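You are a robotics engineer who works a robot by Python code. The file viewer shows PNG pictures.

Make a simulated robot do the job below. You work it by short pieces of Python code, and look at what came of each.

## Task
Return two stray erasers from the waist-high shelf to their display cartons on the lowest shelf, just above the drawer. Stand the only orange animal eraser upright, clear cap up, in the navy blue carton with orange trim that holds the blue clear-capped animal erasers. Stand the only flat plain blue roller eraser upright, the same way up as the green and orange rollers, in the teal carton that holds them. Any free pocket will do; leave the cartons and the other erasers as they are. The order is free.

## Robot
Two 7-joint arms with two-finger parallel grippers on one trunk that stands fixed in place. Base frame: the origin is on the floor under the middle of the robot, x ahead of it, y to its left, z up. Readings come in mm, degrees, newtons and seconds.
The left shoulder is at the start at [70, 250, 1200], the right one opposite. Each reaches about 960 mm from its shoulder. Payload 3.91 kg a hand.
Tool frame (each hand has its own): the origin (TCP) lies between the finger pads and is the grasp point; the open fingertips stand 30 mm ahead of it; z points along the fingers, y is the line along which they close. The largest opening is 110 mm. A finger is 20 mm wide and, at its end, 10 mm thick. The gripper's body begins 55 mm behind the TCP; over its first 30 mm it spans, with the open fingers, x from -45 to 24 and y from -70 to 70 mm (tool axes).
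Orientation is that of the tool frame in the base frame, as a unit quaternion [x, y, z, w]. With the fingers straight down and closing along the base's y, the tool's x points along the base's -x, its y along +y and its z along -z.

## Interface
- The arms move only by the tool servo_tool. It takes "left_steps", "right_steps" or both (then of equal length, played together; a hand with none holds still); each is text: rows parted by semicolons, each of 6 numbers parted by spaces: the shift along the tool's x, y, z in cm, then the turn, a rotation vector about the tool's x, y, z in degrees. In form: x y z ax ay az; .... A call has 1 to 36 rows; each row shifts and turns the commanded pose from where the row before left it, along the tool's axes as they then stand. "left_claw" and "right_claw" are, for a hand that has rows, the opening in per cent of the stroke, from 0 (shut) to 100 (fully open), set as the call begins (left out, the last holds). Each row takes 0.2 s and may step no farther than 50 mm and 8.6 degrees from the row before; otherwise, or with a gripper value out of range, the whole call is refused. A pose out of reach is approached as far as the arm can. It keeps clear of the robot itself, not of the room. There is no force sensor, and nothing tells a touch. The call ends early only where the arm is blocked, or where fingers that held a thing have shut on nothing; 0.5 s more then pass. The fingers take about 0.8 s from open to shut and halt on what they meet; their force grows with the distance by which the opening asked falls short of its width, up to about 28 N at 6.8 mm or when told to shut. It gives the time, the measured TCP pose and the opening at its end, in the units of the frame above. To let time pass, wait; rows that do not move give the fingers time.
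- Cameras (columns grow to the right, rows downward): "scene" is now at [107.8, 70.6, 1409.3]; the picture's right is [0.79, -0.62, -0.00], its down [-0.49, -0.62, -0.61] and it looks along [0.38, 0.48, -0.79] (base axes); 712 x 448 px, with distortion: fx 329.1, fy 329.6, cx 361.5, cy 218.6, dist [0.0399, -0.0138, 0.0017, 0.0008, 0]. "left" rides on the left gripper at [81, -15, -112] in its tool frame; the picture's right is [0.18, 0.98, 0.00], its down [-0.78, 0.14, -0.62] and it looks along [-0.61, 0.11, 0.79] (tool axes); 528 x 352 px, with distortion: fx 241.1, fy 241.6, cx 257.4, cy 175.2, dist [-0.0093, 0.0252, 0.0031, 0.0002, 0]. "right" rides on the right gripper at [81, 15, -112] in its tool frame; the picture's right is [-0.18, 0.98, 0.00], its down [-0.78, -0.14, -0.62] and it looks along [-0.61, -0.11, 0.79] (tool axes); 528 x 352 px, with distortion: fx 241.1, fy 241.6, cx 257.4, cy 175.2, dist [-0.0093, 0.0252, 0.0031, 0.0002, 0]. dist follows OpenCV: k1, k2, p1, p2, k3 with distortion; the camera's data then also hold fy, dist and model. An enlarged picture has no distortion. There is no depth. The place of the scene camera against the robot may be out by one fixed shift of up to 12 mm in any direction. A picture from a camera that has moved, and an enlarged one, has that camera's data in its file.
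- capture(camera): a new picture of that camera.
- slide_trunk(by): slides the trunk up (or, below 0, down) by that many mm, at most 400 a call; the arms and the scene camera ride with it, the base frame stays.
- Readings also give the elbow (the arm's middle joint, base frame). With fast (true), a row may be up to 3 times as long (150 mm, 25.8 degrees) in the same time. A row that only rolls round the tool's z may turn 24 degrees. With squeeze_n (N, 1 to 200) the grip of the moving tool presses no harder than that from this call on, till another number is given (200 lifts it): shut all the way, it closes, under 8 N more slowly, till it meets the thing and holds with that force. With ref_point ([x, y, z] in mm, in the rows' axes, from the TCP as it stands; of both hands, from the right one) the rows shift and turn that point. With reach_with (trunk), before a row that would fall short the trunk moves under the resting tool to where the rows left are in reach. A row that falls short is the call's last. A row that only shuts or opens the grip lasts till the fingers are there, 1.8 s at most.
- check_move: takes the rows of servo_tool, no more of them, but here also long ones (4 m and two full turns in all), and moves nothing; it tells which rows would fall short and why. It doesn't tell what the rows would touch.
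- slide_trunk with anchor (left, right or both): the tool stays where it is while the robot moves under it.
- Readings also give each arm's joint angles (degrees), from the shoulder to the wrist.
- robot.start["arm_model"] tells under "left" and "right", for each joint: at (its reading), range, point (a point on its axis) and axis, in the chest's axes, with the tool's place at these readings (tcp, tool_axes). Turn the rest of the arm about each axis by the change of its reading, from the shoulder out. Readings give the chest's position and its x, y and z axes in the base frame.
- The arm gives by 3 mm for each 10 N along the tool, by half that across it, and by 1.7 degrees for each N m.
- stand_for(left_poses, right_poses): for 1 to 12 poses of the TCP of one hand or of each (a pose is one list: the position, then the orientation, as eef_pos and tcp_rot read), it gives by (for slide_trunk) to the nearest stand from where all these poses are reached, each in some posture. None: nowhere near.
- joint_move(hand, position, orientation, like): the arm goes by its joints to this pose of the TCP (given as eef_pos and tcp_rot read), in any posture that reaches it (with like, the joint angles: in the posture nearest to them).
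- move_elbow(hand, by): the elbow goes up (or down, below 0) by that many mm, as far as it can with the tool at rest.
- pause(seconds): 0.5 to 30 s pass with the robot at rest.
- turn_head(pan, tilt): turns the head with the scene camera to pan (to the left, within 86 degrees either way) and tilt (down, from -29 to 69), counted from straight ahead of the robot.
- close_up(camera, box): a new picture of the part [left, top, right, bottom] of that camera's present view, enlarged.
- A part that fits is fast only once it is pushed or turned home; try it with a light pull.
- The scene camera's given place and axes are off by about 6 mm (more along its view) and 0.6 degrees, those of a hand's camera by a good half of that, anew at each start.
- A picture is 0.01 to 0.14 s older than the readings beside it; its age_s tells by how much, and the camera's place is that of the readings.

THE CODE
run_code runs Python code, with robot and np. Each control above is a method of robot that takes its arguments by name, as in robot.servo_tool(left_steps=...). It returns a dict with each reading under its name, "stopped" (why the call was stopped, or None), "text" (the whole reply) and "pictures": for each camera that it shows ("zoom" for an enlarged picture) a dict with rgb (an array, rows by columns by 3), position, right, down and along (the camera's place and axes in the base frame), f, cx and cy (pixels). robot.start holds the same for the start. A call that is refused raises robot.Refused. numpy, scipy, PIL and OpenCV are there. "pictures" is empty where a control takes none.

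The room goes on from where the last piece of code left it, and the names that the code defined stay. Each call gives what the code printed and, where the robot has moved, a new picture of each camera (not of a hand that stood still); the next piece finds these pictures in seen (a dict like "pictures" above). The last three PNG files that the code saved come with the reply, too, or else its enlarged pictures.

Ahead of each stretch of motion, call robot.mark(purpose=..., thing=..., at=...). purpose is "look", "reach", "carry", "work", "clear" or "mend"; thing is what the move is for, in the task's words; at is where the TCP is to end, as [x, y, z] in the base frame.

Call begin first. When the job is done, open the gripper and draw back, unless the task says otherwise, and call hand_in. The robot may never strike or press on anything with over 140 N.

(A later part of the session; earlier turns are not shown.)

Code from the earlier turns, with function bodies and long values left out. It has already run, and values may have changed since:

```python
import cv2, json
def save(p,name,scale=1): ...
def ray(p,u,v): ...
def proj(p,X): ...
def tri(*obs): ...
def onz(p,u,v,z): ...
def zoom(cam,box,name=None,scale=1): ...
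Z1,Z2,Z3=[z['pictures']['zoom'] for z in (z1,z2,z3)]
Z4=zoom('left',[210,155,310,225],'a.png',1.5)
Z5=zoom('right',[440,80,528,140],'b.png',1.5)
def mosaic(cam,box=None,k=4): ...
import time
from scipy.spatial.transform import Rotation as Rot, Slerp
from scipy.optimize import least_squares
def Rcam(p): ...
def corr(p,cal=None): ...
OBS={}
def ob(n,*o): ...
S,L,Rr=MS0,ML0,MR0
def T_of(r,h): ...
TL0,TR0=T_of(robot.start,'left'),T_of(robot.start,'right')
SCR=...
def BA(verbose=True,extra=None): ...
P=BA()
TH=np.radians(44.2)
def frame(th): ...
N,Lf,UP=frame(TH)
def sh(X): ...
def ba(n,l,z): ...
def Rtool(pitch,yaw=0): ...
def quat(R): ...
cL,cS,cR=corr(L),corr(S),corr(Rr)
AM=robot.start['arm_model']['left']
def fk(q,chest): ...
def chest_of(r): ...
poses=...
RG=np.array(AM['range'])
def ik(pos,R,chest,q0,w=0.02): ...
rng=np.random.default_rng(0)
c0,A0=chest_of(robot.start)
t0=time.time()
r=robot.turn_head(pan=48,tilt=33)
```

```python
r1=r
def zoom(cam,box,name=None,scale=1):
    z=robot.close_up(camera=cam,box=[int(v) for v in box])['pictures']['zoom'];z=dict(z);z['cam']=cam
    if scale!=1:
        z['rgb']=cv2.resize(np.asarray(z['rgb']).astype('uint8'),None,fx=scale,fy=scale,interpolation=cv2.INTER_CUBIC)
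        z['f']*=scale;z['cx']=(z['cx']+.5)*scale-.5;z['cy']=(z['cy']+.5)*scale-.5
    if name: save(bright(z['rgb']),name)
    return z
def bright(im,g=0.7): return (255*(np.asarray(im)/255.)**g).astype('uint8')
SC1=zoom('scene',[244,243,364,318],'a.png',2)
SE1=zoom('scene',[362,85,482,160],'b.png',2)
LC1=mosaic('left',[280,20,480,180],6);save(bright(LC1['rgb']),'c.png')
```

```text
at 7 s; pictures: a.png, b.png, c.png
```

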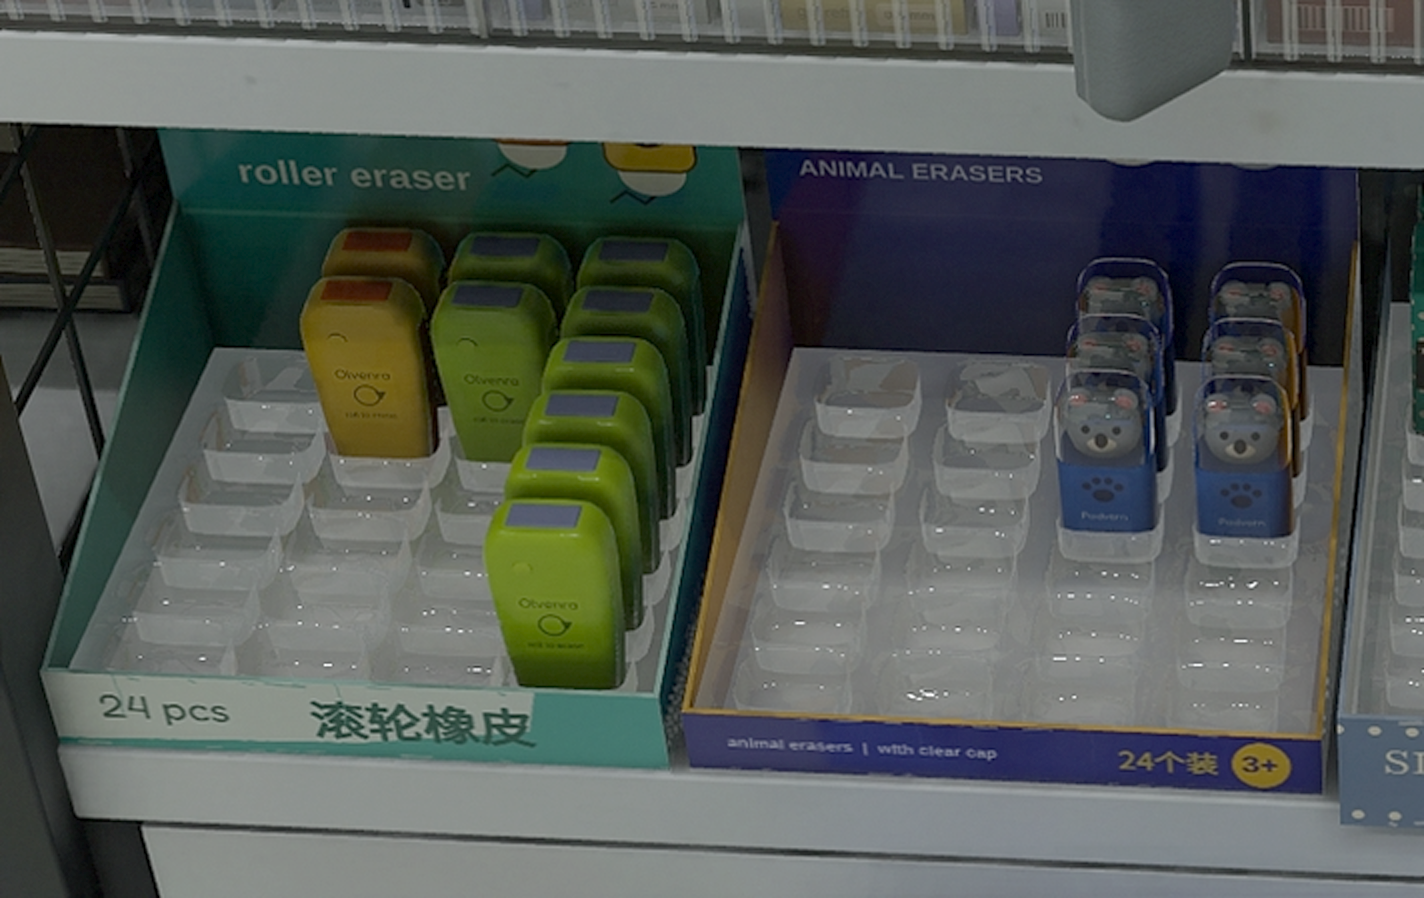

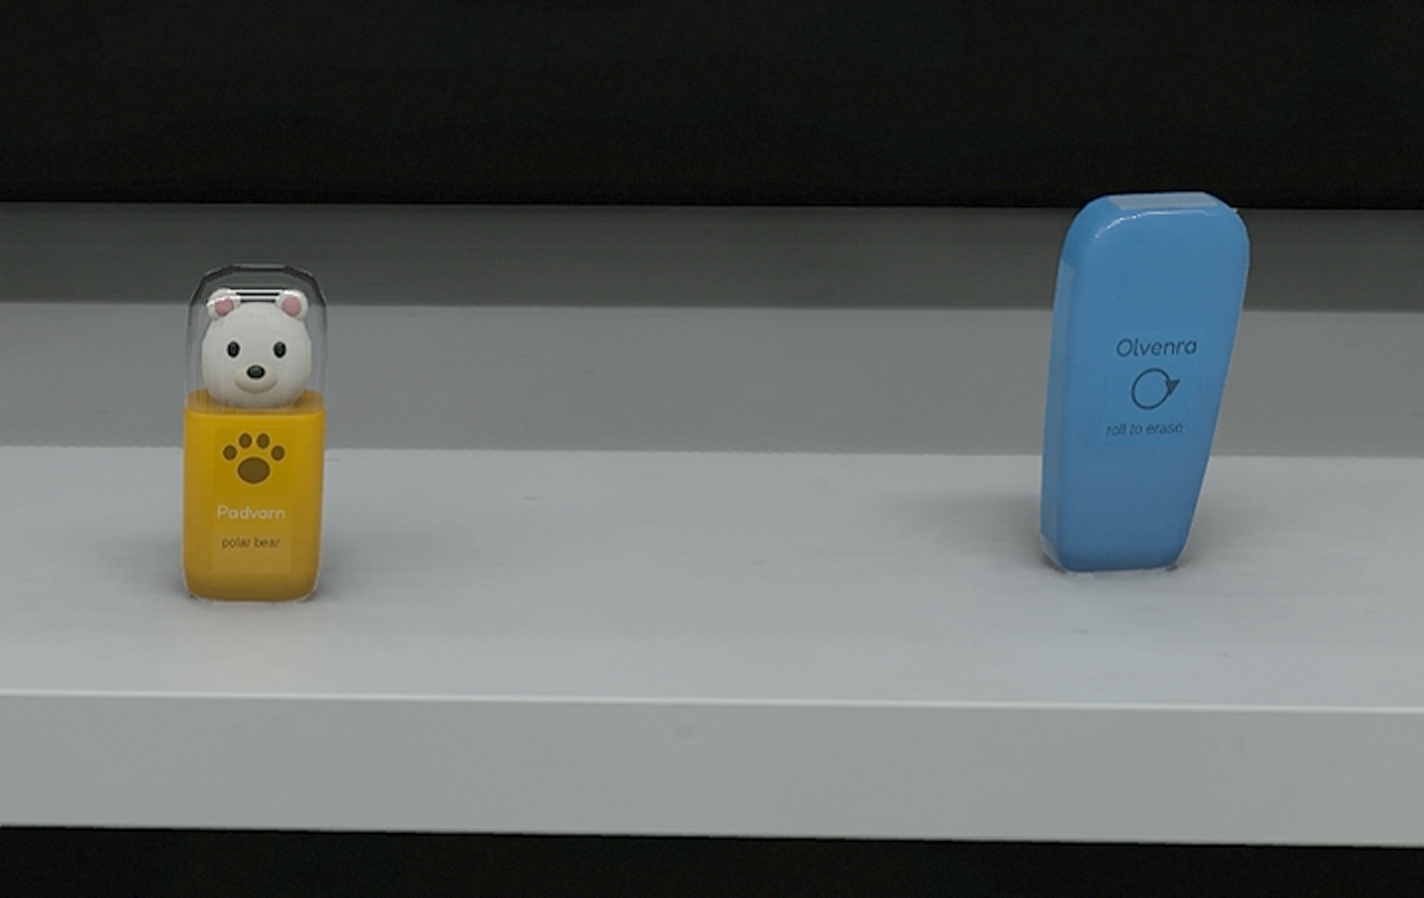

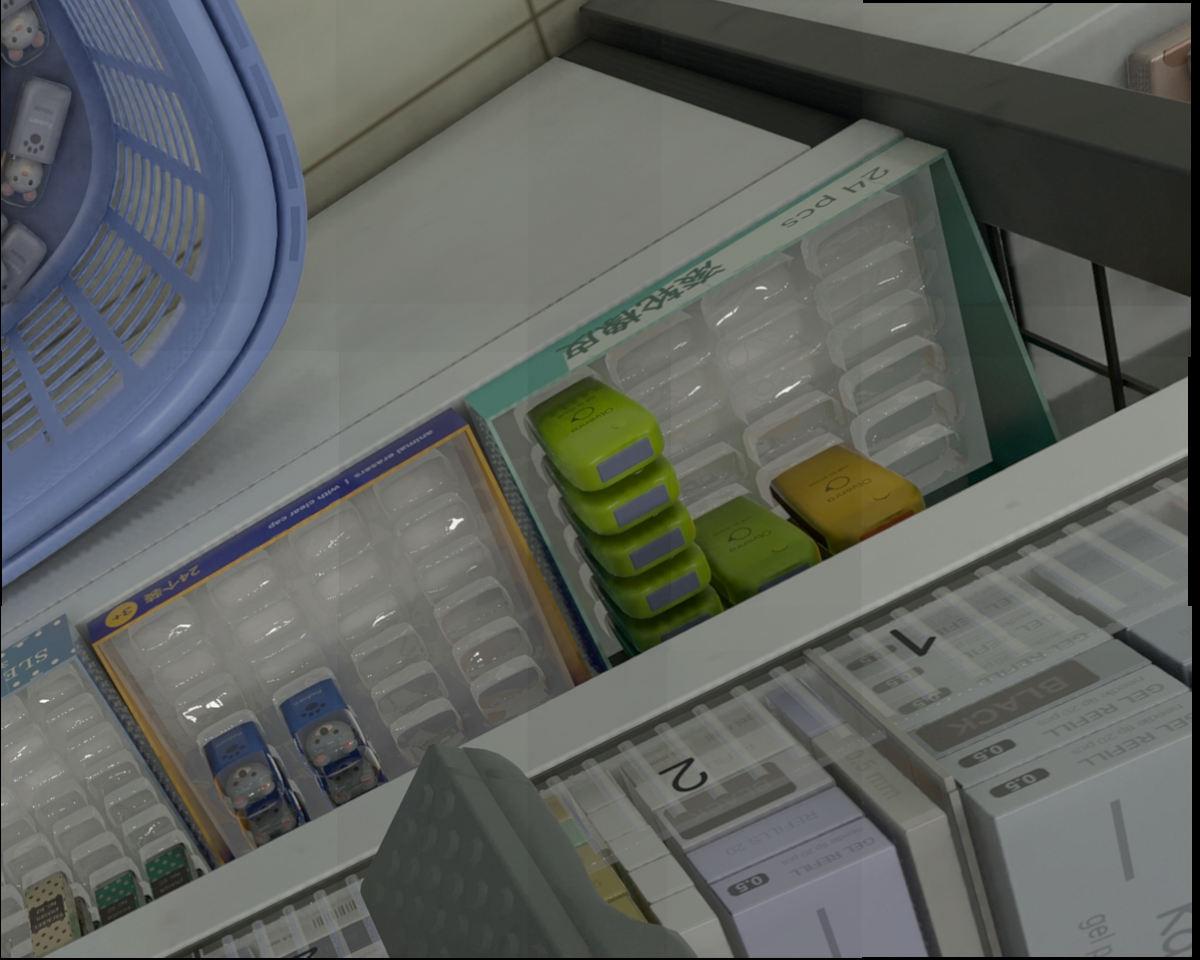

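```python
MS1=mosaic('scene',[180,80,712,448],3);save(MS1,'a.png')
ML1=mosaic('left',[100,0,528,260],3);save(ML1,'b.png')
MR1=mosaic('right',[0,0,528,260],3);save(MR1,'c.png')
```

```text
at 7 s; pictures: a.png, b.png, c.png
```

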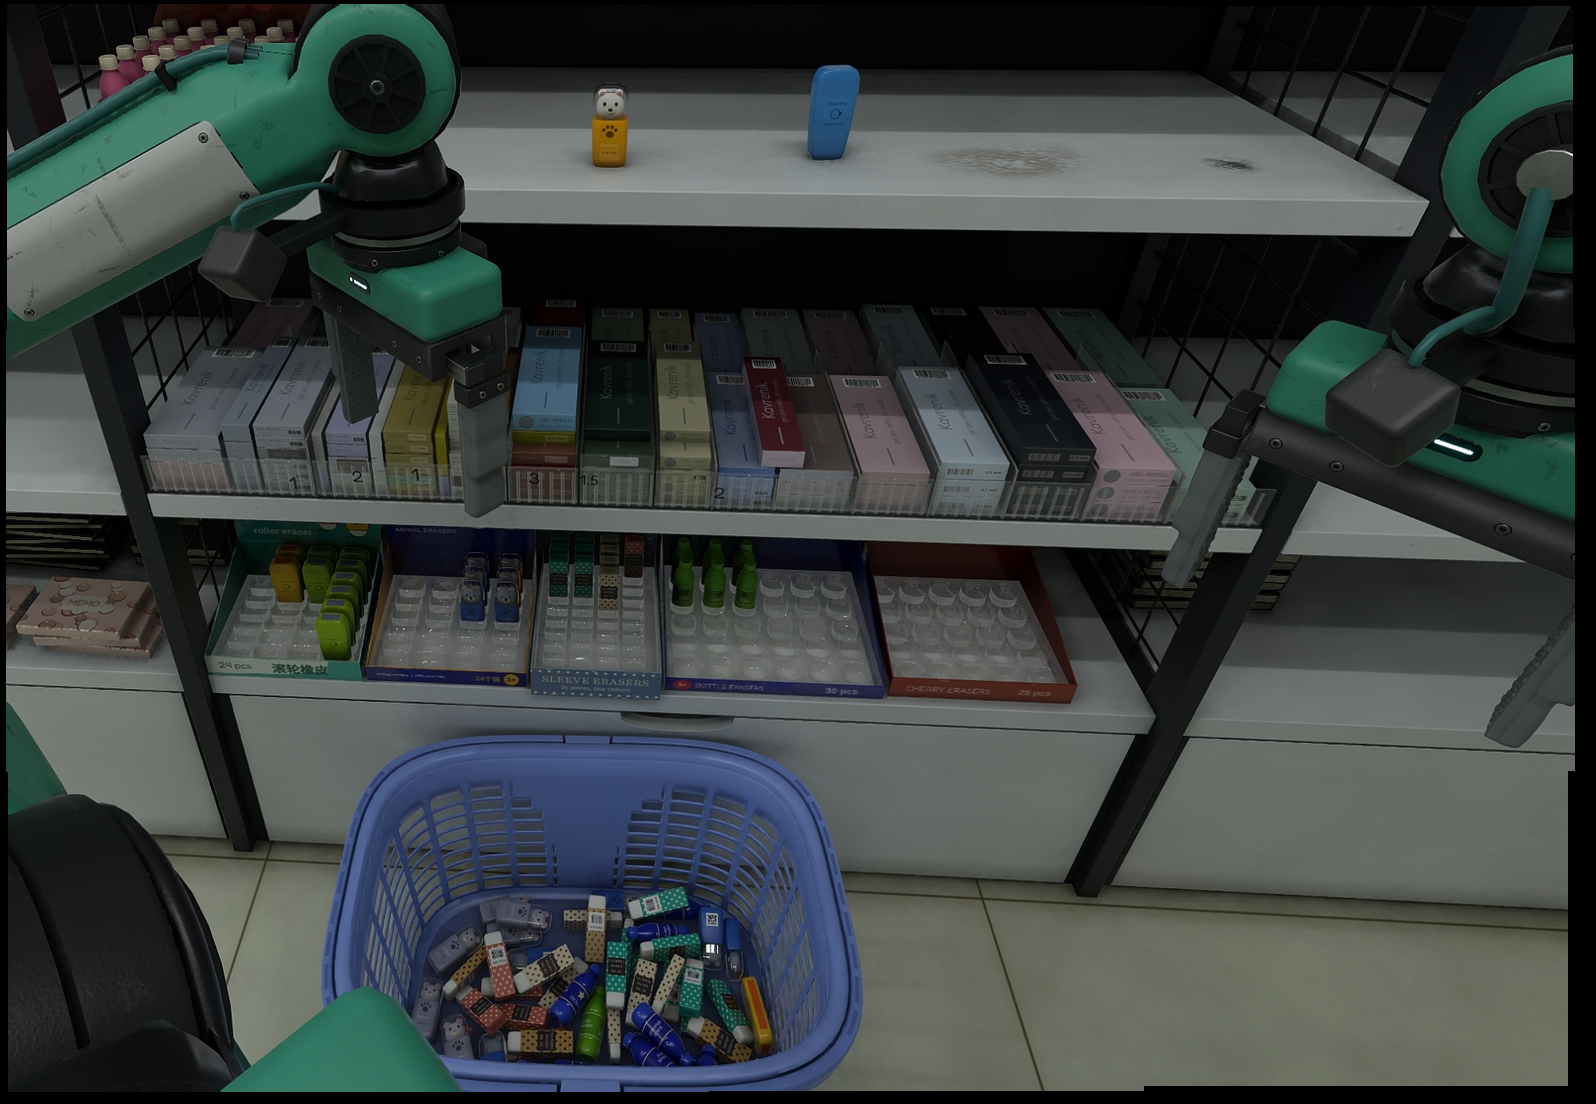

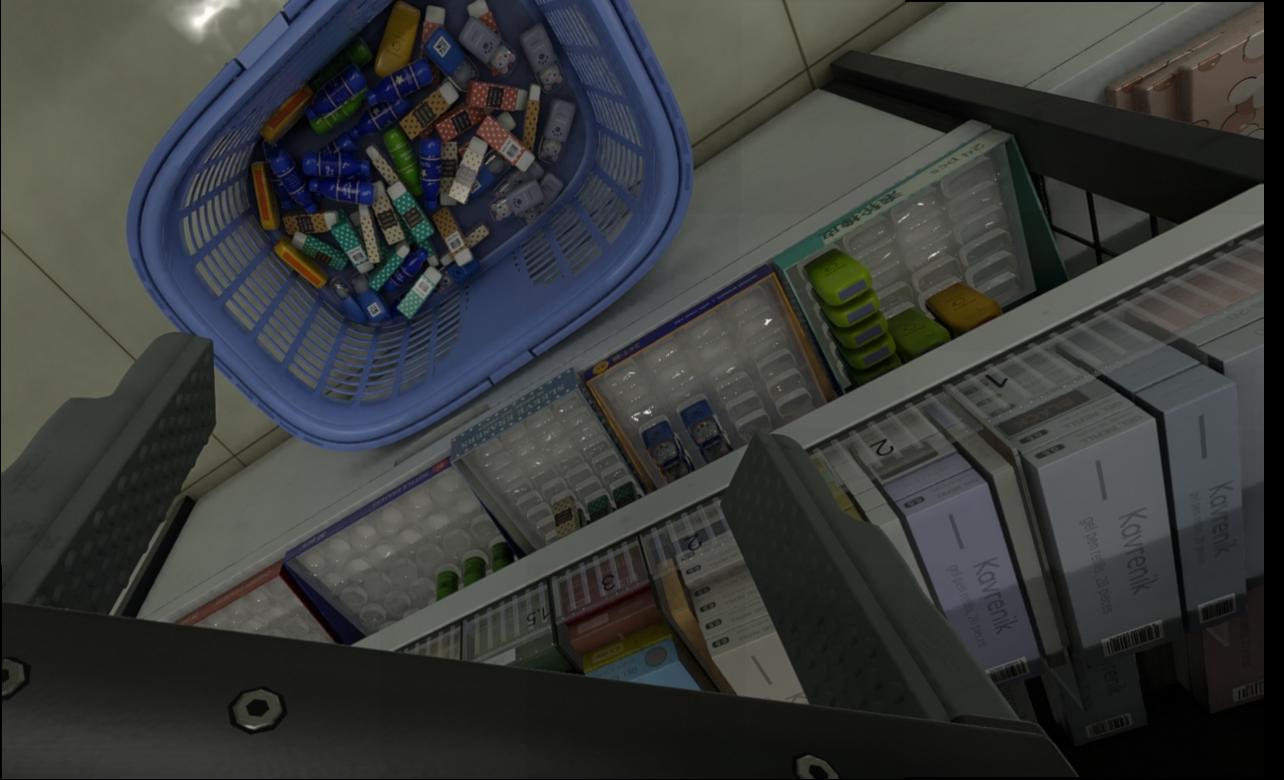

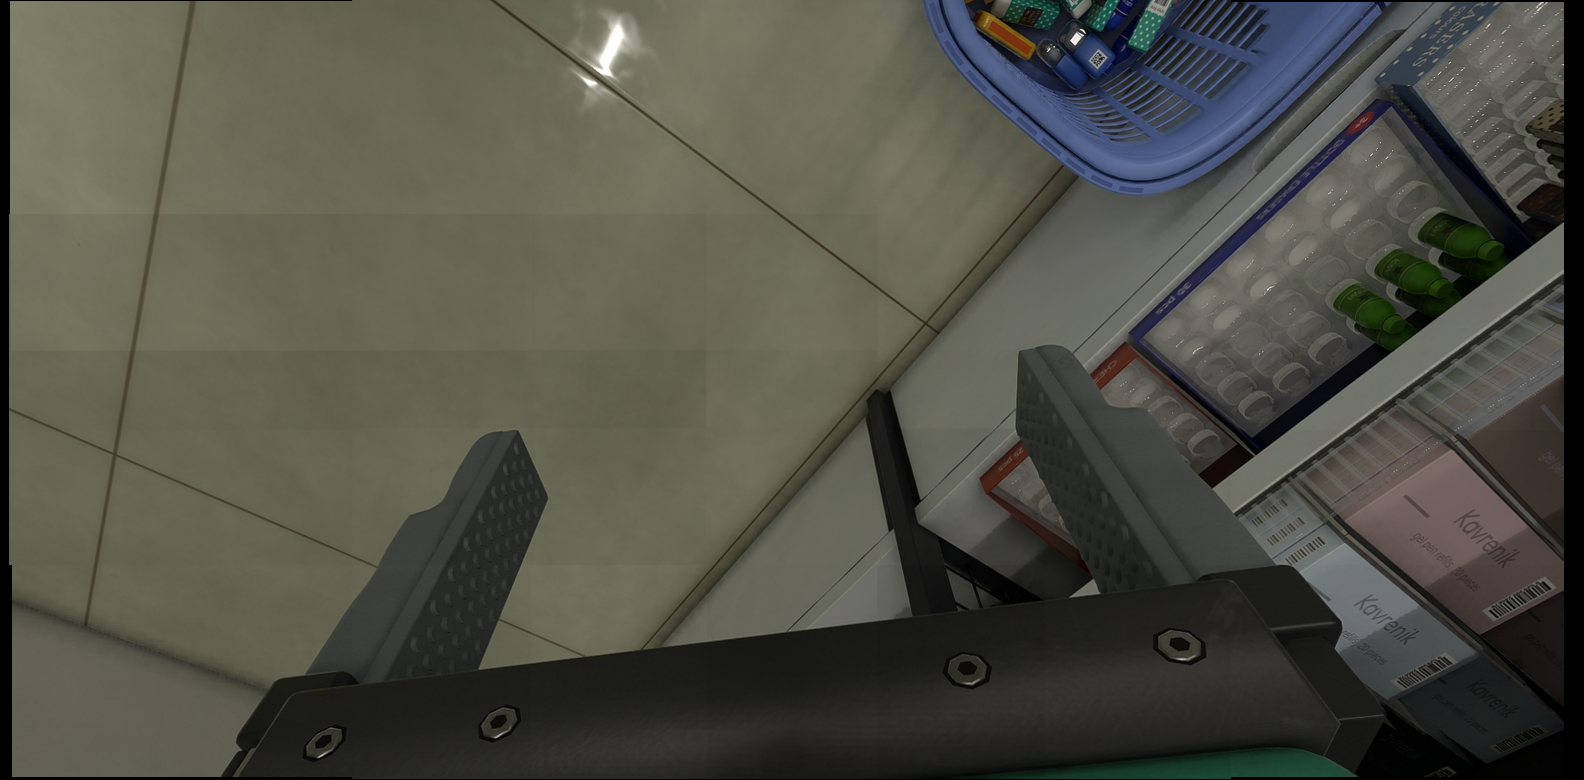

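```python
for k in('dred','dpink','dlb','dbeige'): OBS.pop(k)
S1,L1,R1=MS1,ML1,MR1
ob('dpink',(S1,880,461),(S,855,648),(L,645,471),(Rr,1122,252),(R1,1417,506));OBS['dpink'].pop(1)
ob('dred',(S1,777,434),(L,705,447),(Rr,1215,177))
ob('waistR',(S1,1428,200));ob('spot',(S1,1230,164));ob('dblue',(S1,545,398));ob('dgreen',(S1,615,413));ob('dgray',(S1,192,416))
ob('lowR',(S1,1155,718),(R1,915,512));ob('redFR',(S1,1077,685),(R1,979,481));ob('floor1',(S1,983,896),(L1,234,456),(R1,927,324))
ob('midL',(S1,147,492));ob('midR',(S1,1262,530))
ob('floor2',(S1,266,860),(LC1,534,16),(L,1004,38));ob('floor3',(Rr,269,337),(R1,115,455))
ob('qr',(S1,712,919),(L1,374,310),(R1,1098,59),(L,702,214),(Rr,995,27))
ob('purp3',(S1,682,685),(L1,440,465),(R1,1360,123));ob('purpFR',(S1,884,685),(L1,284,561),(R1,1139,345),(L,641,381),(Rr,1010,208))
ob('navy3',(SC1,1260,765),(LC1,121,614));ob('navyFL',(SC1,684,710),(LC1,468,426),(L,963,158));ob('navyFR',(SC1,1324,738),(LC1,92,644),(L,848,234))
ob('tealFL',(SC1,42,670),(LC1,946,152),(L,1097,66));ob('tealFR',(SC1,659,695),(LC1,488,420))
ob('g1',(SC1,543,516),(LC1,624,459));ob('g2',(SC1,562,460),(LC1,641,506));ob('g3',(SC1,580,404),(LC1,658,550));ob('g4',(SC1,598,351),(LC1,674,592))
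ob('glogo',(SC1,553,625),(LC1,582,414));ob('ologo',(SC1,368,396),(LC1,837,484))
ob('bpaw1',(SC1,1103,496),(LC1,306,706));ob('bpaw2',(SC1,1240,502),(LC1,230,746))
ob('midspot',(SC1,251,78),(LC1,1013,504))
ob('btop',(SE1,1164,201));ob('blogo',(SE1,1151,388));ob('nose',(SE1,256,373));ob('paw',(SE1,254,470))
TL1,TR1=T_of(r1,'left'),T_of(r1,'right')
SCR+=[(TR1,3,S1,1276,443),(TR1,2,S1,1337,466),(TR1,1,S1,1502,529)]
P=BA()
for n in P: print(n,P[n].round(1),sh(P[n]))
```

```text
{'scene': array([-8.22, -2.85, -1.67, -0.57, -1.  ,  0.19]), 'left': array([-2.86, -1.97,  8.31,  0.3 ,  0.09, -0.45]), 'right': array([-0.68,  0.06, -3.9 , -0.17,  0.55, -0.67])} [ 24.2 -65.4  46.2  25.4]
big [('cherFR:scene', array([-5.6,  0.6])), ('25pcs:scene', array([-4.4,  0.4])), ('waistR:scene', array([-4.6,  3.7])), ('waistR:right', array([-0.1,  2.2])), ('dgreen:scene', array([2.4, 1. ])), ('dgray:scene', array([-0.8, -2.2])), ('lowR:left', array([-2.2, -0.1])), ('lowR:scene', array([-2.1,  2.6])), ('lowR:right', array([1.4, 3.1])), ('redFR:scene', array([-0.7,  2.3])), ('redFR:scene', array([-1.3,  4.2])), ('redFR:right', array([3.2, 5.1])), ('floor1:right', array([-1.4, -2.9])), ('dpink:scene', array([ 3.2, -2. ])), ('dpink:right', array([-0.2, -4.5])), ('dred:scene', array([2.1, 0.1])), ('floor2:left', array([ 0.8, -2.5])), ('purpFR:left', array([0.3, 4.1])), ('pl', array([-1.3, -0.9,  2.8,  1. ,  0.3, -1.5])), ('pr', array([-0.3,  0. , -1.3, -0.6,  1.8, -2.2]))]
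cherFR [433.2 694.9 864.4] [795.1 196.1 864.4]
25pcs [430.4 758.4 811.9] [837.3 243.6 811.9]
waistL [295.2 814.5 803.4] [779.4 378.1 803.4]
waistR [921.2 166.6 807.5] [ 776.6 -522.8  807.5]
spot [926.2 279.4 799.8] [ 858.8 -445.4  799.8]
dblue [565.3 606.  604.6] [827.7  40.4 604.6]
dgreen [611.8 566.3 587. ] [833.4 -20.6 587. ]
dgray [343.4 807.5 585.9] [809.1 339.5 585.9]
lowR [949.1 177.2 277. ] [ 804.  -534.6  277. ]
redFR [904.4 237.  302.9] [ 813.6 -460.6  302.9]
floor1 [8.682e+02 2.349e+02 2.000e-01] [ 7.862e+02 -4.369e+02  2.000e-01]
midR [942.4 168.2 524.1] [ 792.9 -536.4  524.1]
midL [294.2 812.7 528.1] [777.5 377.5 528.1]
btop [729.7 482.2 865.3] [ 859.3 -163.1  865.3]
blogo [726.1 476.6 834.9] [ 852.8 -164.5  834.9]
nose [602.1 575.  841.1] [832.5  -7.6 841.1]
paw [600.9 573.7 824.5] [830.8  -7.6 824.5]
dpink [760.4 401.7 557.9] [ 825.2 -242.1  557.9]
dred [698.9 464.8 578.4] [ 825.1 -154.   578.4]
floor2 [3.001e+02 7.979e+02 1.000e-01] [7.714e+02 3.628e+02 1.000e-01]
floor3 [ 8.783e+02 -8.997e+02  4.000e-01] [ 2.4000e+00 -1.2573e+03  4.0000e-01]
qr [612.1 404.4  31.2] [ 720.7 -136.8   31.2]
purp3 [640.6 496.1 291.4] [805.2 -90.9 291.4]
purpFR [780.5 362.3 300. ] [ 812.2 -284.4  300. ]
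navy3 [519.1 610.1 295.4] [797.5  75.5 295.4]
navyFL [419.2 712.9 303.4] [797.6 218.8 303.4]
navyFR [529.5 599.8 305.5] [797.8  60.8 305.5]
tealFL [304.2 823.5 312.1] [792.2 378.3 312.1]
tealFR [414.  715.4 310.9] [795.5 224.3 310.9]
g1 [407.3 746.6 353.5] [812.5 251.3 353.5]
g2 [421.8 761.6 352. ] [833.4 251.9 352. ]
g3 [435.3 775.3 352.7] [852.6 252.3 352.7]
g4 [449.  789.1 352.7] [872.  252.7 352.7]
glogo [402.7 741.8 322.8] [805.8 251.  322.8]
ologo [409.3 846.9 321.2] [883.8 321.8 321.2]
bpaw1 [534.4 690.3 317.8] [864.3 122.3 317.8]
bpaw2 [559.8 667.  315.3] [866.4  87.9 315.3]
midspot [359.8 745.9 516.9] [777.9 283.9 516.9]
at 7 s; pictures: none, as the robot has not moved
```

```python
NC=11
CAL={c:np.zeros(NC) for c in('scene','left','right')}
def corr(p,cal=None):
    c=(cal or CAL)[p['cam']];R=Rcam(p);R2=R@Rot.from_rotvec(np.radians(c[3:6])).as_matrix()
    q=dict(p);q['position']=np.array(p['position'])+R@c[:3];q['right'],q['down'],q['along']=R2.T
    q['intr']=c[6:]/100;return q
def proj(p,X):
    X=np.atleast_2d(np.array(X,float))-p['position']
    z=X@p['along'];x=X@p['right']/z;y=X@p['down']/z
    s,a,b,k,sy=p.get('intr',np.zeros(5));g=1+s+k*(x*x+y*y)
    return np.stack([p['cx']+p['f']*(x*g+a),p['cy']+p['f']*(y*(g+sy)+b)],1)
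def ray(p,u,v):
    s,a,b,k,sy=p.get('intr',np.zeros(5))
    xd=(u-p['cx'])/p['f']-a;yd=(v-p['cy'])/p['f']-b;x,y=xd,yd
    for _ in range(5):
        g=1+s+k*(x*x+y*y);x=xd/g;y=yd/(g+sy)
    d=np.array(p['right'])*x+np.array(p['down'])*y+np.array(p['along'])
    return np.array(p['position'],float),d/np.linalg.norm(d)
PI=[1.5,1,1,1,0.3]
def BA(verbose=True,extra=None):
    names=list(OBS);X0=[tri(*[(corr(p),u,v) for p,u,v in OBS[n]])[0] for n in names]
    x0=np.concatenate([CAL['scene'],CAL['left'],CAL['right'],[24,-65,46,25]]+X0)
    def un(x): return dict(scene=x[:NC],left=x[NC:2*NC],right=x[2*NC:3*NC]),x[3*NC:3*NC+4],dict(zip(names,x[3*NC+4:].reshape(-1,3)))
    def res(x,det=False):
        cal,s,P=un(x);r=[];lab=[];cache={}
        def C(p):
            if id(p) not in cache: cache[id(p)]=corr(p,cal)
            return cache[id(p)]
        for n in names:
            for p,u,v in OBS[n]:
                sig=np.hypot(1.2/p['f'],0.0008)
                r.append((proj(C(p),P[n])[0]-[u,v])/p['f']/sig);lab.append(n+':'+p['cam'])
            if n.startswith('floor'): r.append([P[n][2]/2]);lab.append(n)
        for (t,R),i,p,u,v in SCR:
            X=t+R@np.array([s[0],[-s[2],-s[3],s[3],s[2]][i],s[1]])
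            r.append((proj(C(p),X)[0]-[u,v])/p['f']/0.005);lab.append('scr%d'%i+p['cam'])
        r+= [cal['scene']/([7,7,9,.5,.5,.5]+PI),cal['left']/([2.2,2.2,3,.3,.3,.3]+PI),cal['right']/([2.2,2.2,3,.3,.3,.3]+PI)];lab+=['ps','pl','pr']
        if extra:
            e=extra(cal,s,P);r+=e;lab+=['ex%d'%i for i in range(len(e))]
        if det: return list(zip(lab,r))
        return np.concatenate(r)
    o=least_squares(res,x0,loss='soft_l1',f_scale=1.5,x_scale='jac',max_nfev=25)
    cal,s,P=un(o.x);CAL.update(cal)
    if verbose:
        for k,v in cal.items(): print(k,v.round(2))
        print(s.round(1),'cost',o.cost)
        print('big',[(l,np.round(r,1)) for l,r in res(o.x,True) if np.abs(r).max()>2])
    return P
np.set_printoptions(suppress=True,linewidth=160)
t0=time.time();P=BA();print(time.time()-t0)
for n in P: print(n,P[n].round(1),sh(P[n]))
```

```text
scene [-6.66 -1.32  3.4  -0.02 -0.51  0.11 -0.75  0.62 -0.43  0.6  -0.27]
left [-3.17  0.12 11.83  0.05 -0.15 -0.4  -0.75 -0.43 -0.16  0.   -0.08]
right [ 0.29  1.47  0.8   0.04  0.13 -0.64 -2.08 -0.21 -1.65  0.43 -0.17]
[ 21.3 -65.2  45.4  24.9] cost 87.29286325467629
big [('cherFR:scene', array([-5.5,  0.5])), ('25pcs:scene', array([-4.1,  0.3])), ('waistR:scene', array([-2.7,  2.3])), ('waistR:right', array([0.2, 2.8])), ('dgreen:scene', array([2.2, 0.5])), ('redFR:scene', array([-0.5,  2. ])), ('redFR:right', array([2.4, 3.4])), ('floor1:right', array([-0.6, -2.1])), ('dpink:scene', array([ 2.4, -2.4])), ('dpink:right', array([-0.1, -4.7])), ('floor2:left', array([ 0.4, -2.5])), ('purpFR:left', array([0.5, 2.9])), ('purpFR:right', array([-1.9, -2.3])), ('pl', array([-1.4,  0.1,  3.9,  0.2, -0.5, -1.3, -0.5, -0.4, -0.2,  0. , -0.3])), ('pr', array([ 0.1,  0.7,  0.3,  0.1,  0.4, -2.1, -1.4, -0.2, -1.6,  0.4,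 -0.6]))]
12.013307809829712
cherFR [437.4 694.6 867.7] [797.8 193.  867.7]
25pcs [434.9 757.9 815.4] [840.2 240.2 815.4]
waistL [300.5 815.4 804. ] [783.9 375.1 804. ]
waistR [937.4 165.7 806.9] [ 787.5 -534.7  806.9]
spot [937.  279.2 801.8] [ 866.4 -453.1  801.8]
dblue [571.7 608.  604.5] [833.7  37.3 604.5]
dgreen [618.  567.9 587.8] [839.  -23.7 587.8]
dgray [349.2 809.8 585.4] [814.9 337.1 585.4]
lowR [959.3 175.3 278.5] [ 809.9 -543.1  278.5]
redFR [912.6 235.8 306.7] [ 818.6 -467.2  306.7]
floor1 [876.8 233.6   0. ] [ 791.4 -443.8    0. ]
midR [956.9 166.8 520.4] [ 802.3 -547.5  520.4]
midL [299.9 815.4 526.8] [783.5 375.5 526.8]
btop [736.3 481.9 867.7] [ 863.8 -167.8  867.7]
blogo [732.8 476.9 836.9] [ 857.8 -169.   836.9]
nose [607.2 575.9 843.3] [836.8 -10.5 843.3]
paw [606.1 574.7 826.6] [835.2 -10.6 826.6]
dpink [767.6 402.7 558.2] [ 831.1 -246.5  558.2]
dred [705.3 466.1 579.1] [ 830.6 -157.5  579.1]
floor2 [305.8 800.1   0.1] [777.1 360.4   0.1]
floor3 [ 886.3 -932.3    0.4] [  -14.5 -1286.3     0.4]
qr [616.5 404.5  34.5] [ 724.  -139.8   34.5]
purp3 [646.6 496.7 292.6] [809.8 -94.6 292.6]
purpFR [787.2 362.2 301.5] [ 816.8 -289.1  301.5]
navy3 [526.4 612.7 292.2] [804.5  72.2 292.2]
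navyFL [425.5 715.7 301.3] [804.  216.5 301.3]
navyFR [537.5 602.1 301.9] [805.2  56.9 301.9]
tealFL [310.1 826.6 310.2] [798.6 376.5 310.2]
tealFR [420.4 718.6 308.1] [802.4 222.1 308.1]
g1 [413.5 750.  351. ] [819.4 249.4 351. ]
g2 [428.2 765.4 349.3] [840.6 250.1 349.3]
g3 [442.  779.3 349.8] [860.2 250.6 349.8]
g4 [455.9 793.5 349.6] [880.1 251.  349.6]
glogo [408.9 745.1 320.2] [812.6 249.1 320.2]
ologo [415.8 851.2 318.6] [891.5 320.3 318.6]
bpaw1 [542.2 694.1 314.1] [872.7 119.6 314.1]
bpaw2 [568.1 670.5 311.7] [874.7  84.7 311.7]
midspot [365.  747.9 516.1] [783.1 281.7 516.1]
at 7 s; pictures: none, as the robot has not moved
```

```python
def crop(p,u,v,h=20,s=4,lab='',mark=None):
    M=np.array([[s,0,h*s-s*u],[0,s,h*s-s*v]],float)
    c=cv2.warpAffine(bright(np.asarray(p['rgb']).astype('uint8'),.6),M,(2*h*s,2*h*s),flags=cv2.INTER_CUBIC)
    cv2.drawMarker(c,(h*s,h*s),(255,0,0),cv2.MARKER_CROSS,14,1)
    if mark is not None: cv2.circle(c,(int(h*s+s*(mark[0]-u)),int(h*s+s*(mark[1]-v))),3,(0,255,0),1)
    cv2.putText(c,lab,(2,12),0,.42,(255,255,0),1);return c
def sheet(names,fn,cols=9):
    cs=[crop(p,u,v,lab=f'{n} {i} {p["cam"][0]}',mark=proj(corr(p),P[n])[0] if n in P else None) for n in names for i,(p,u,v) in enumerate(OBS[n])]
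    while len(cs)%cols: cs.append(cs[0]*0)
    save(np.vstack([np.hstack(cs[i:i+cols]) for i in range(0,len(cs),cols)]),fn)
nm=list(OBS);sheet(nm[:14],'a.png');sheet(nm[14:28],'b.png');sheet(nm[28:],'c.png')
```

```text
at 7 s; pictures: a.png, b.png, c.png
```

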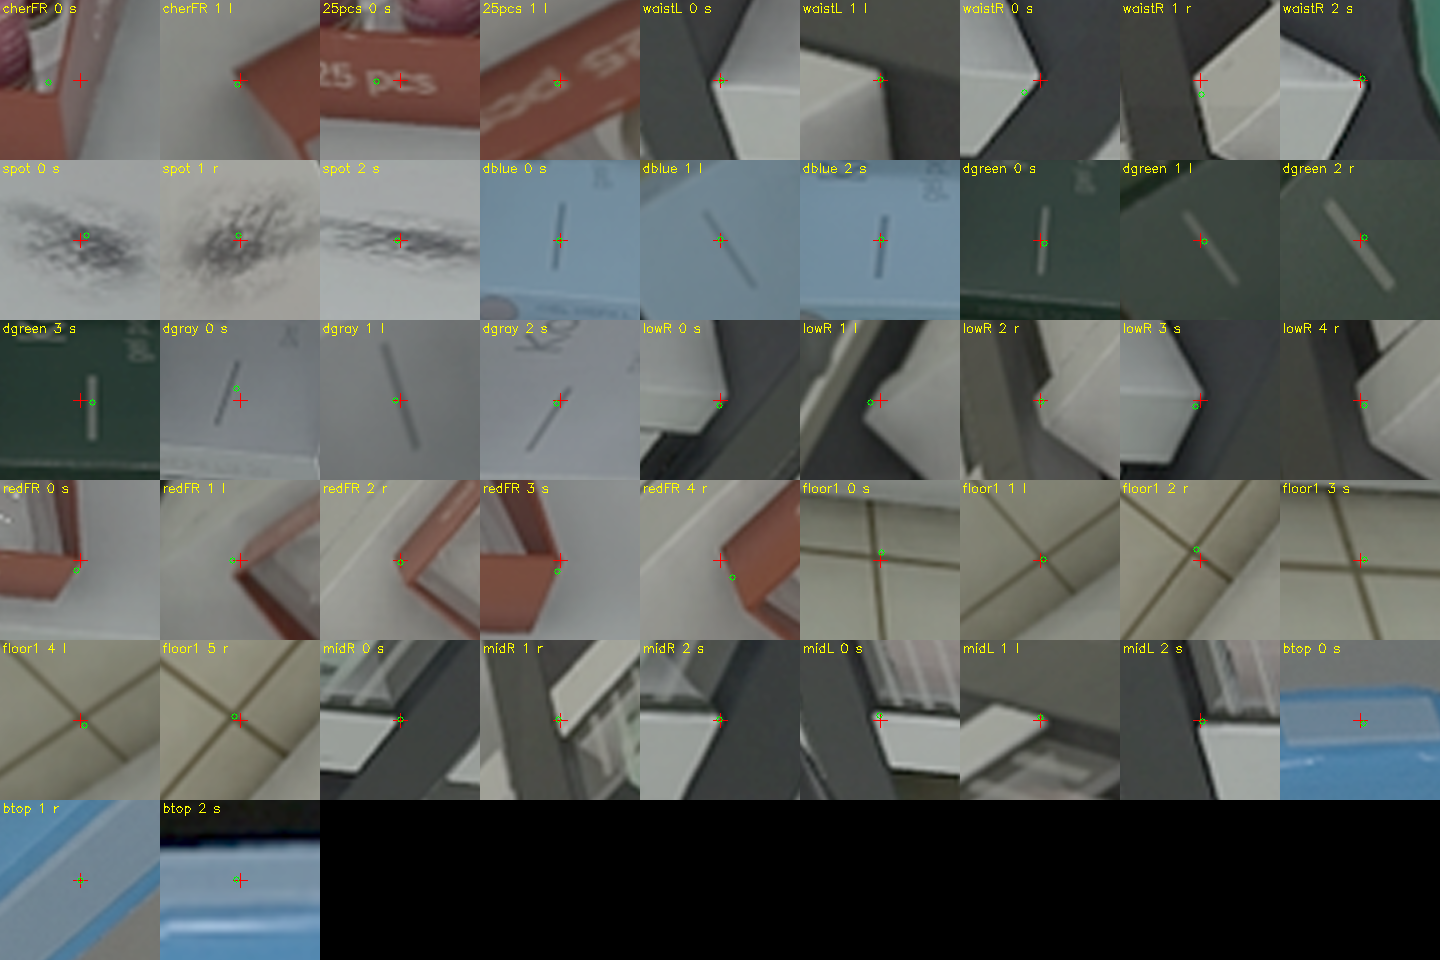

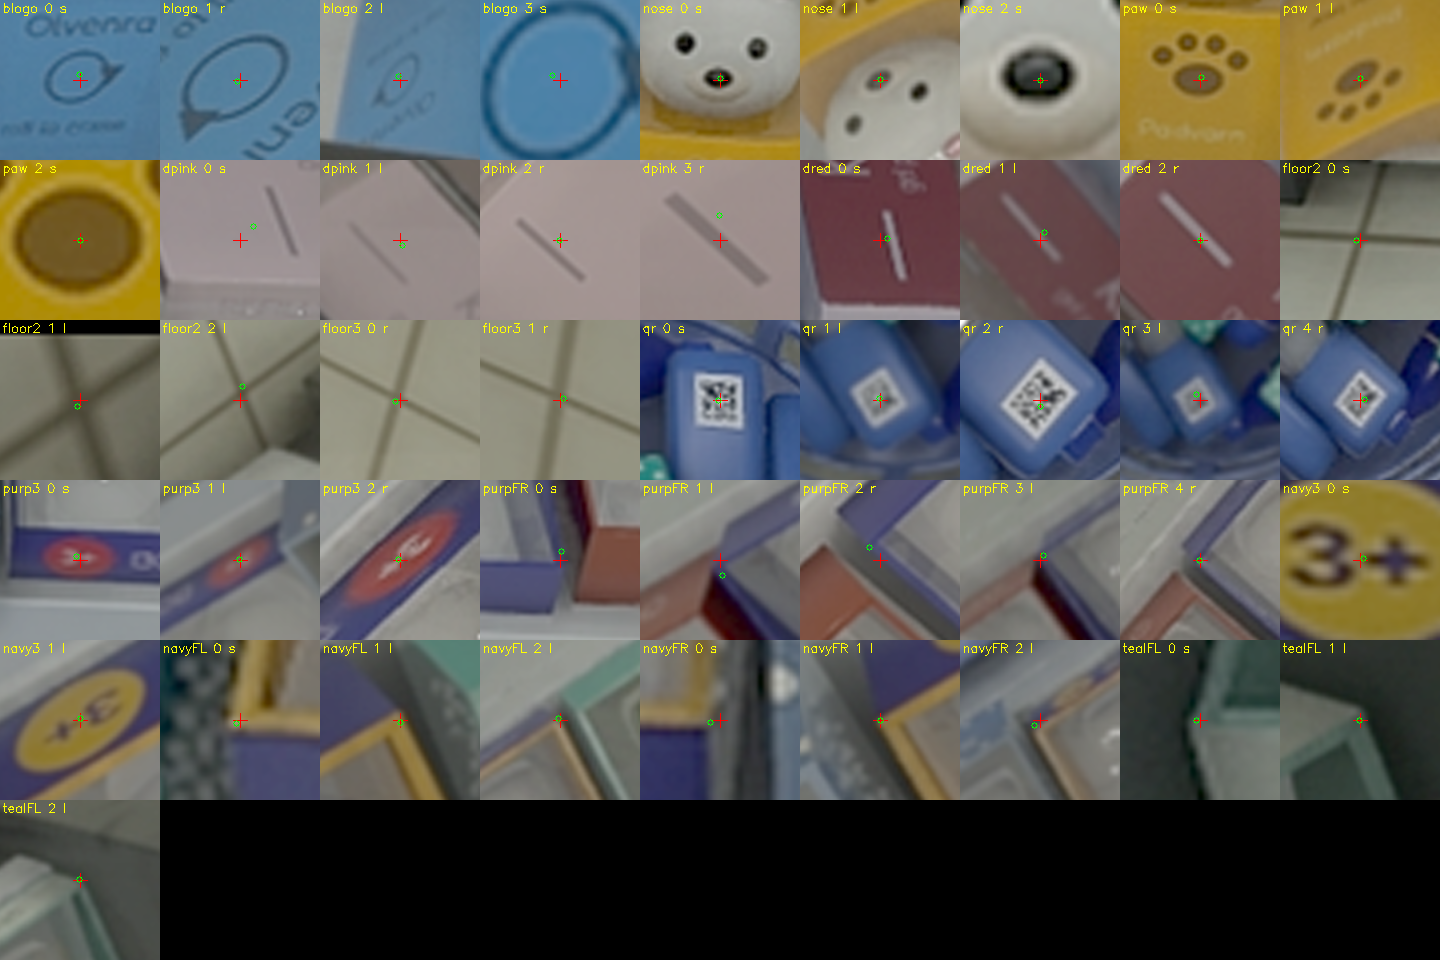

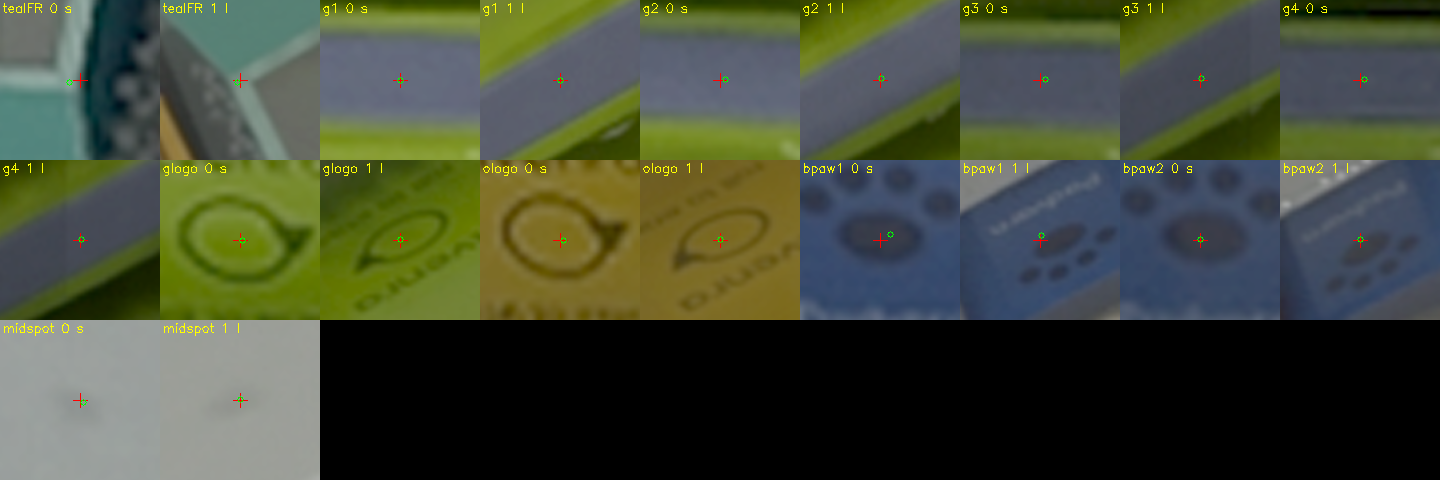

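```python
def fix(n,*d):
    OBS[n]=[(p,u+a,v+b) for (p,u,v),(a,b) in zip(OBS[n],list(d)+[(0,0)]*9)]
for k in('cherFR','25pcs','spot','purpFR'): OBS.pop(k)
fix('waistL',(-1.75,1.5),(.75,.5));fix('waistR',(0,-.5),(3.25,19.5),(1.5,1.25))
fix('dblue',(-.25,-1),(2.5,2.25),(.5,1.5));fix('dgreen',(.75,0),(2.75,2),(0,1),(3,2));fix('dgray',(-3.25,-1.75),(.25,-1),(-2.75,4.75))
fix('lowR',(1.75,0),(-3.75,4.25),(.25,5.5),(.75,0),(2.75,10.25));fix('redFR',(0,-1),(-1,4.25),(1.5,6.25),(-.5,-.75),(6.25,12.75))
fix('floor1',(-1,-.75),(0,-.25),(1.5,0),(-.25,2),(.5,1),(-.5,0));fix('midR',(-.25,-1.5),(1,3.75),(-.75,-2));fix('midL',(-2.25,-2.25),(2,0),(0,1.25))
fix('blogo',(-.75,-.75),(-1,-.5),(-1.25,-.25),(-1.5,.5));fix('nose',(-.5,-.5),(-.5,0),(-.5,-1.25));fix('paw',(-.5,-.25),(-.75,-.75))
fix('dpink',(10.5,-4.75),(-5.5,3),(-2.25,2.25),(-.75,0));fix('dred',(3.75,1.25),(-2.25,-3),(-1,-2.25));fix('floor2',(1.25,-.75),(-.5,.25),(.75,-2.5));fix('floor3',(-1.75,.5),(-1.25,0))
fix('qr',(-.25,0),(-.75,-.5),(-.75,-.25),(-1.25,-.5),(-.25,-.25));fix('purp3',(-.75,-.75),(-.5,.25),(0,-.5))
fix('navyFL',(-3,-.5),(.5,-.75),(-.5,.75));fix('navyFR',(-2,-.5),(-1.5,0),(-1.75,-.5));fix('tealFL',(-1.75,-.5),(1,-.75));fix('bpaw1',(0,-.5),(5.25,.25));fix('bpaw2',(1.25,-.75),(1,2))
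P=BA()
for n in P: print(n,P[n].round(1),sh(P[n]))
cs=[crop(p,u,v,lab=f'{k} {i} {p["cam"][0]}') for k,(T,i,p,u,v) in enumerate(SCR)];cs.append(cs[0]*0)
save(np.vstack([np.hstack(cs[:9]),np.hstack(cs[9:18])]),'a.png')
```

```text
scene [-9.22 -3.39  1.84 -0.29 -0.65  0.22 -0.6   0.33 -0.4  -0.07 -0.03]
left [-2.66 -1.25  8.46  0.07 -0.03 -0.25 -0.45 -0.06  0.26 -0.03  0.04]
right [ 0.15  0.97 -3.41  0.06  0.11 -0.28 -0.6  -0.03 -0.27 -0.15  0.09]
[ 24.  -66.3  45.8  25.2] cost 16.79331542361904
big [('pl', array([-1.2, -0.6,  2.8,  0.2, -0.1, -0.8, -0.3, -0.1,  0.3, -0. ,  0.1]))]
waistL [297.3 821.8 797.7] [786.1 381.9 797.7]
waistR [949.  165.5 800.9] [ 795.7 -543.   800.9]
dblue [571.2 610.5 600. ] [835.1  39.5 600. ]
dgreen [615.9 569.  584.9] [838.2 -21.5 584.9]
dgray [344.7 812.8 580.7] [813.8 342.4 580.7]
lowR [954.7 173.2 281.5] [ 805.2 -541.4  281.5]
redFR [910.9 235.9 307.6] [ 817.5 -465.9  307.6]
floor1 [868.8 232.2  -0.3] [ 784.7 -439.3   -0.3]
midR [947.6 166.1 524.8] [ 795.1 -541.5  524.8]
midL [296.3 818.3 524.9] [782.9 380.1 524.9]
btop [732.7 481.3 866.5] [ 860.8 -165.8  866.5]
blogo [728.5 475.5 836. ] [ 853.7 -167.   836. ]
nose [603.1 574.5 843.1] [832.9  -8.6 843.1]
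paw [601.8 573.  826.3] [830.9  -8.7 826.3]
dpink [760.7 395.2 564.6] [ 820.9 -247.   564.6]
dred [697.4 461.1 581.3] [ 821.5 -155.6  581.3]
floor2 [301.7 799.7   0.1] [773.8 363.    0.1]
floor3 [ 865.8 -914.3    0.2] [  -16.7 -1259.1     0.2]
qr [611.  402.9  35.4] [ 718.9 -137.2   35.4]
purp3 [642.2 495.6 292.8] [805.9 -92.4 292.8]
navy3 [521.4 611.1 294.1] [799.8  74.6 294.1]
navyFL [420.8 714.2 303.6] [799.6 218.7 303.6]
navyFR [531.1 599.1 306.6] [798.4  59.3 306.6]
tealFL [306.  826.6 310.9] [795.7 379.2 310.9]
tealFR [416.3 717.5 309.3] [798.7 224.1 309.3]
g1 [409.7 749.2 351.8] [816.  251.5 351.8]
g2 [424.4 764.5 350. ] [837.2 252.2 350. ]
g3 [438.2 778.5 350.3] [856.9 252.6 350.3]
g4 [452.1 792.7 350. ] [876.8 253.1 350. ]
glogo [405.  744.2 321.1] [809.2 251.2 321.1]
ologo [412.3 851.2 318.2] [889.  322.8 318.2]
bpaw1 [539.9 696.7 310.6] [872.8 123.1 310.6]
bpaw2 [564.7 670.1 311.6] [872.   86.7 311.6]
midspot [361.7 748.2 516.4] [780.9 284.2 516.4]
at 7 s; pictures: a.png
```

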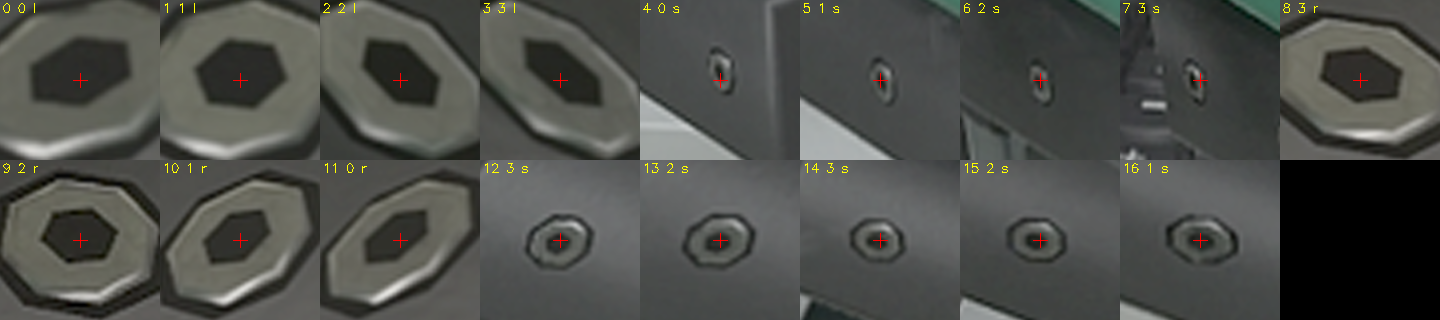

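```python
cL,cR=corr(L),corr(Rr)
for c,T in((cL,TL0),(cR,TR0)):
    print([proj(c,T[0]+T[1]@np.array(p))[0].round(1) for p in [(10,-55,30),(-10,-55,30),(10,55,30),(-10,55,30)]])
cs=[crop(c,*proj(c,T[0]+T[1]@np.array(p))[0],h=40) for c,T in((cL,TL0),(cR,TR0)) for p in [(10,-55,30),(-10,-55,30),(10,55,30),(-10,55,30)]]
save(np.vstack([np.hstack(cs[:4]),np.hstack(cs[4:])]),'a.png')
d=(P['waistL']+P['midL']-P['waistR']-P['midR']);TH=np.arctan2(-d[0],d[1]);N,Lf,UP=frame(TH);print('TH',np.degrees(TH))
for n in P: print(n,sh(P[n]))
def onn(p,u,v,n):
    o,d=ray(p,u,v);return o+d*(n-o@N)/(d@N)
c=corr(SE1);no=P['paw']@N;nb=P['blogo']@N
print('orange',[sh(onn(c,*uv,no+dn)) for uv,dn in [((184,415),7),((326,415),4),((182,570),7),((321,570),4),((250,601),2),((258,266),10)]])
print('blue',[sh(onn(c,*uv,nb+dn)) for uv,dn in [((1058,262),11),((1249,250),3),((1041,535),11),((1193,540),3),((1115,571),1)]])
ZB=Z5;c=corr(Z5)
print('label',[sh(onz(c,u/1.5,v/1.5,866.5)) for u,v in [(466,341),(549,267),(571,281),(489,356)]])
c=corr(Z1);print('label',[sh(onz(c,u,v,866.5)) for u,v in [(517,155),(555,155),(559,166),(520,166)]])
save(np.hstack([crop(Z4,378,130,h=70,s=5),crop(Z1,171,230,h=70,s=5)]),'b.png')
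```

```text
[array([519.8, 336.9]), array([522.6, 424.7]), array([1047.3,  427. ]), array([1011.4,  501.9])]
[array([525.8, 425.3]), array([556.6, 494.7]), array([1012.2,  347.4]), array([1009.7,  427.3])]
TH 44.8776029590922
waistL [790.5 372.6 797.7]
waistR [ 789.2 -552.3  800.9]
dblue [835.5  29.6 600. ]
dgreen [837.9 -31.4 584.9]
dgray [817.7 332.7 580.7]
lowR [ 798.7 -550.9  281.5]
redFR [ 811.9 -475.5  307.6]
floor1 [ 779.5 -448.5   -0.3]
midR [ 788.6 -550.9  524.8]
midL [787.3 370.8 524.9]
btop [ 858.8 -176.   866.5]
blogo [ 851.7 -177.1  836. ]
nose [832.7 -18.5 843.1]
paw [830.8 -18.6 826.3]
dpink [ 817.9 -256.7  564.6]
dred [ 819.6 -165.3  581.3]
floor2 [778.1 353.8   0.1]
floor3 [  -31.6 -1258.8     0.2]
qr [ 717.2 -145.7   35.4]
purp3 [ 804.8 -101.9  292.8]
navy3 [800.7  65.1 294.1]
navyFL [802.1 209.2 303.6]
navyFR [799.1  49.8 306.6]
tealFL [800.1 369.8 310.9]
tealFR [801.3 214.7 309.3]
g1 [818.9 241.8 351.8]
g2 [840.2 242.3 350. ]
g3 [859.8 242.5 350.3]
g4 [879.7 242.7 350. ]
glogo [812.1 241.6 321.1]
ologo [892.7 312.2 318.2]
bpaw1 [874.2 112.7 310.6]
bpaw2 [873.   76.4 311.6]
midspot [784.2 274.9 516.4]
orange [array([837.8,  -6. , 833.9]), array([834.8, -31.1, 835. ]), array([837.8,  -6. , 805.7]), array([834.8, -31.1, 807. ]), array([832.8, -18.5, 801.8]), array([840.8, -18.4, 859.1])]
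blue [array([ 862.7, -160. ,  854.9]), array([ 854.7, -191. ,  859.2]), array([ 862.7, -163.6,  805.5]), array([ 854.7, -189.3,  807.6]), array([ 852.7, -175.8,  802.3])]
label [array([ 857. , -185. ,  866.5]), array([ 853.9, -168.1,  866.5]), array([ 860.6, -166.9,  866.5]), array([ 864.2, -183.8,  866.5])]
label [array([ 862. , -166.8,  866.5]), array([ 863.8, -183.3,  866.5]), array([ 856.1, -184.6,  866.5]), array([ 854.3, -167.7,  866.5])]
at 7 s; pictures: a.png, b.png
```

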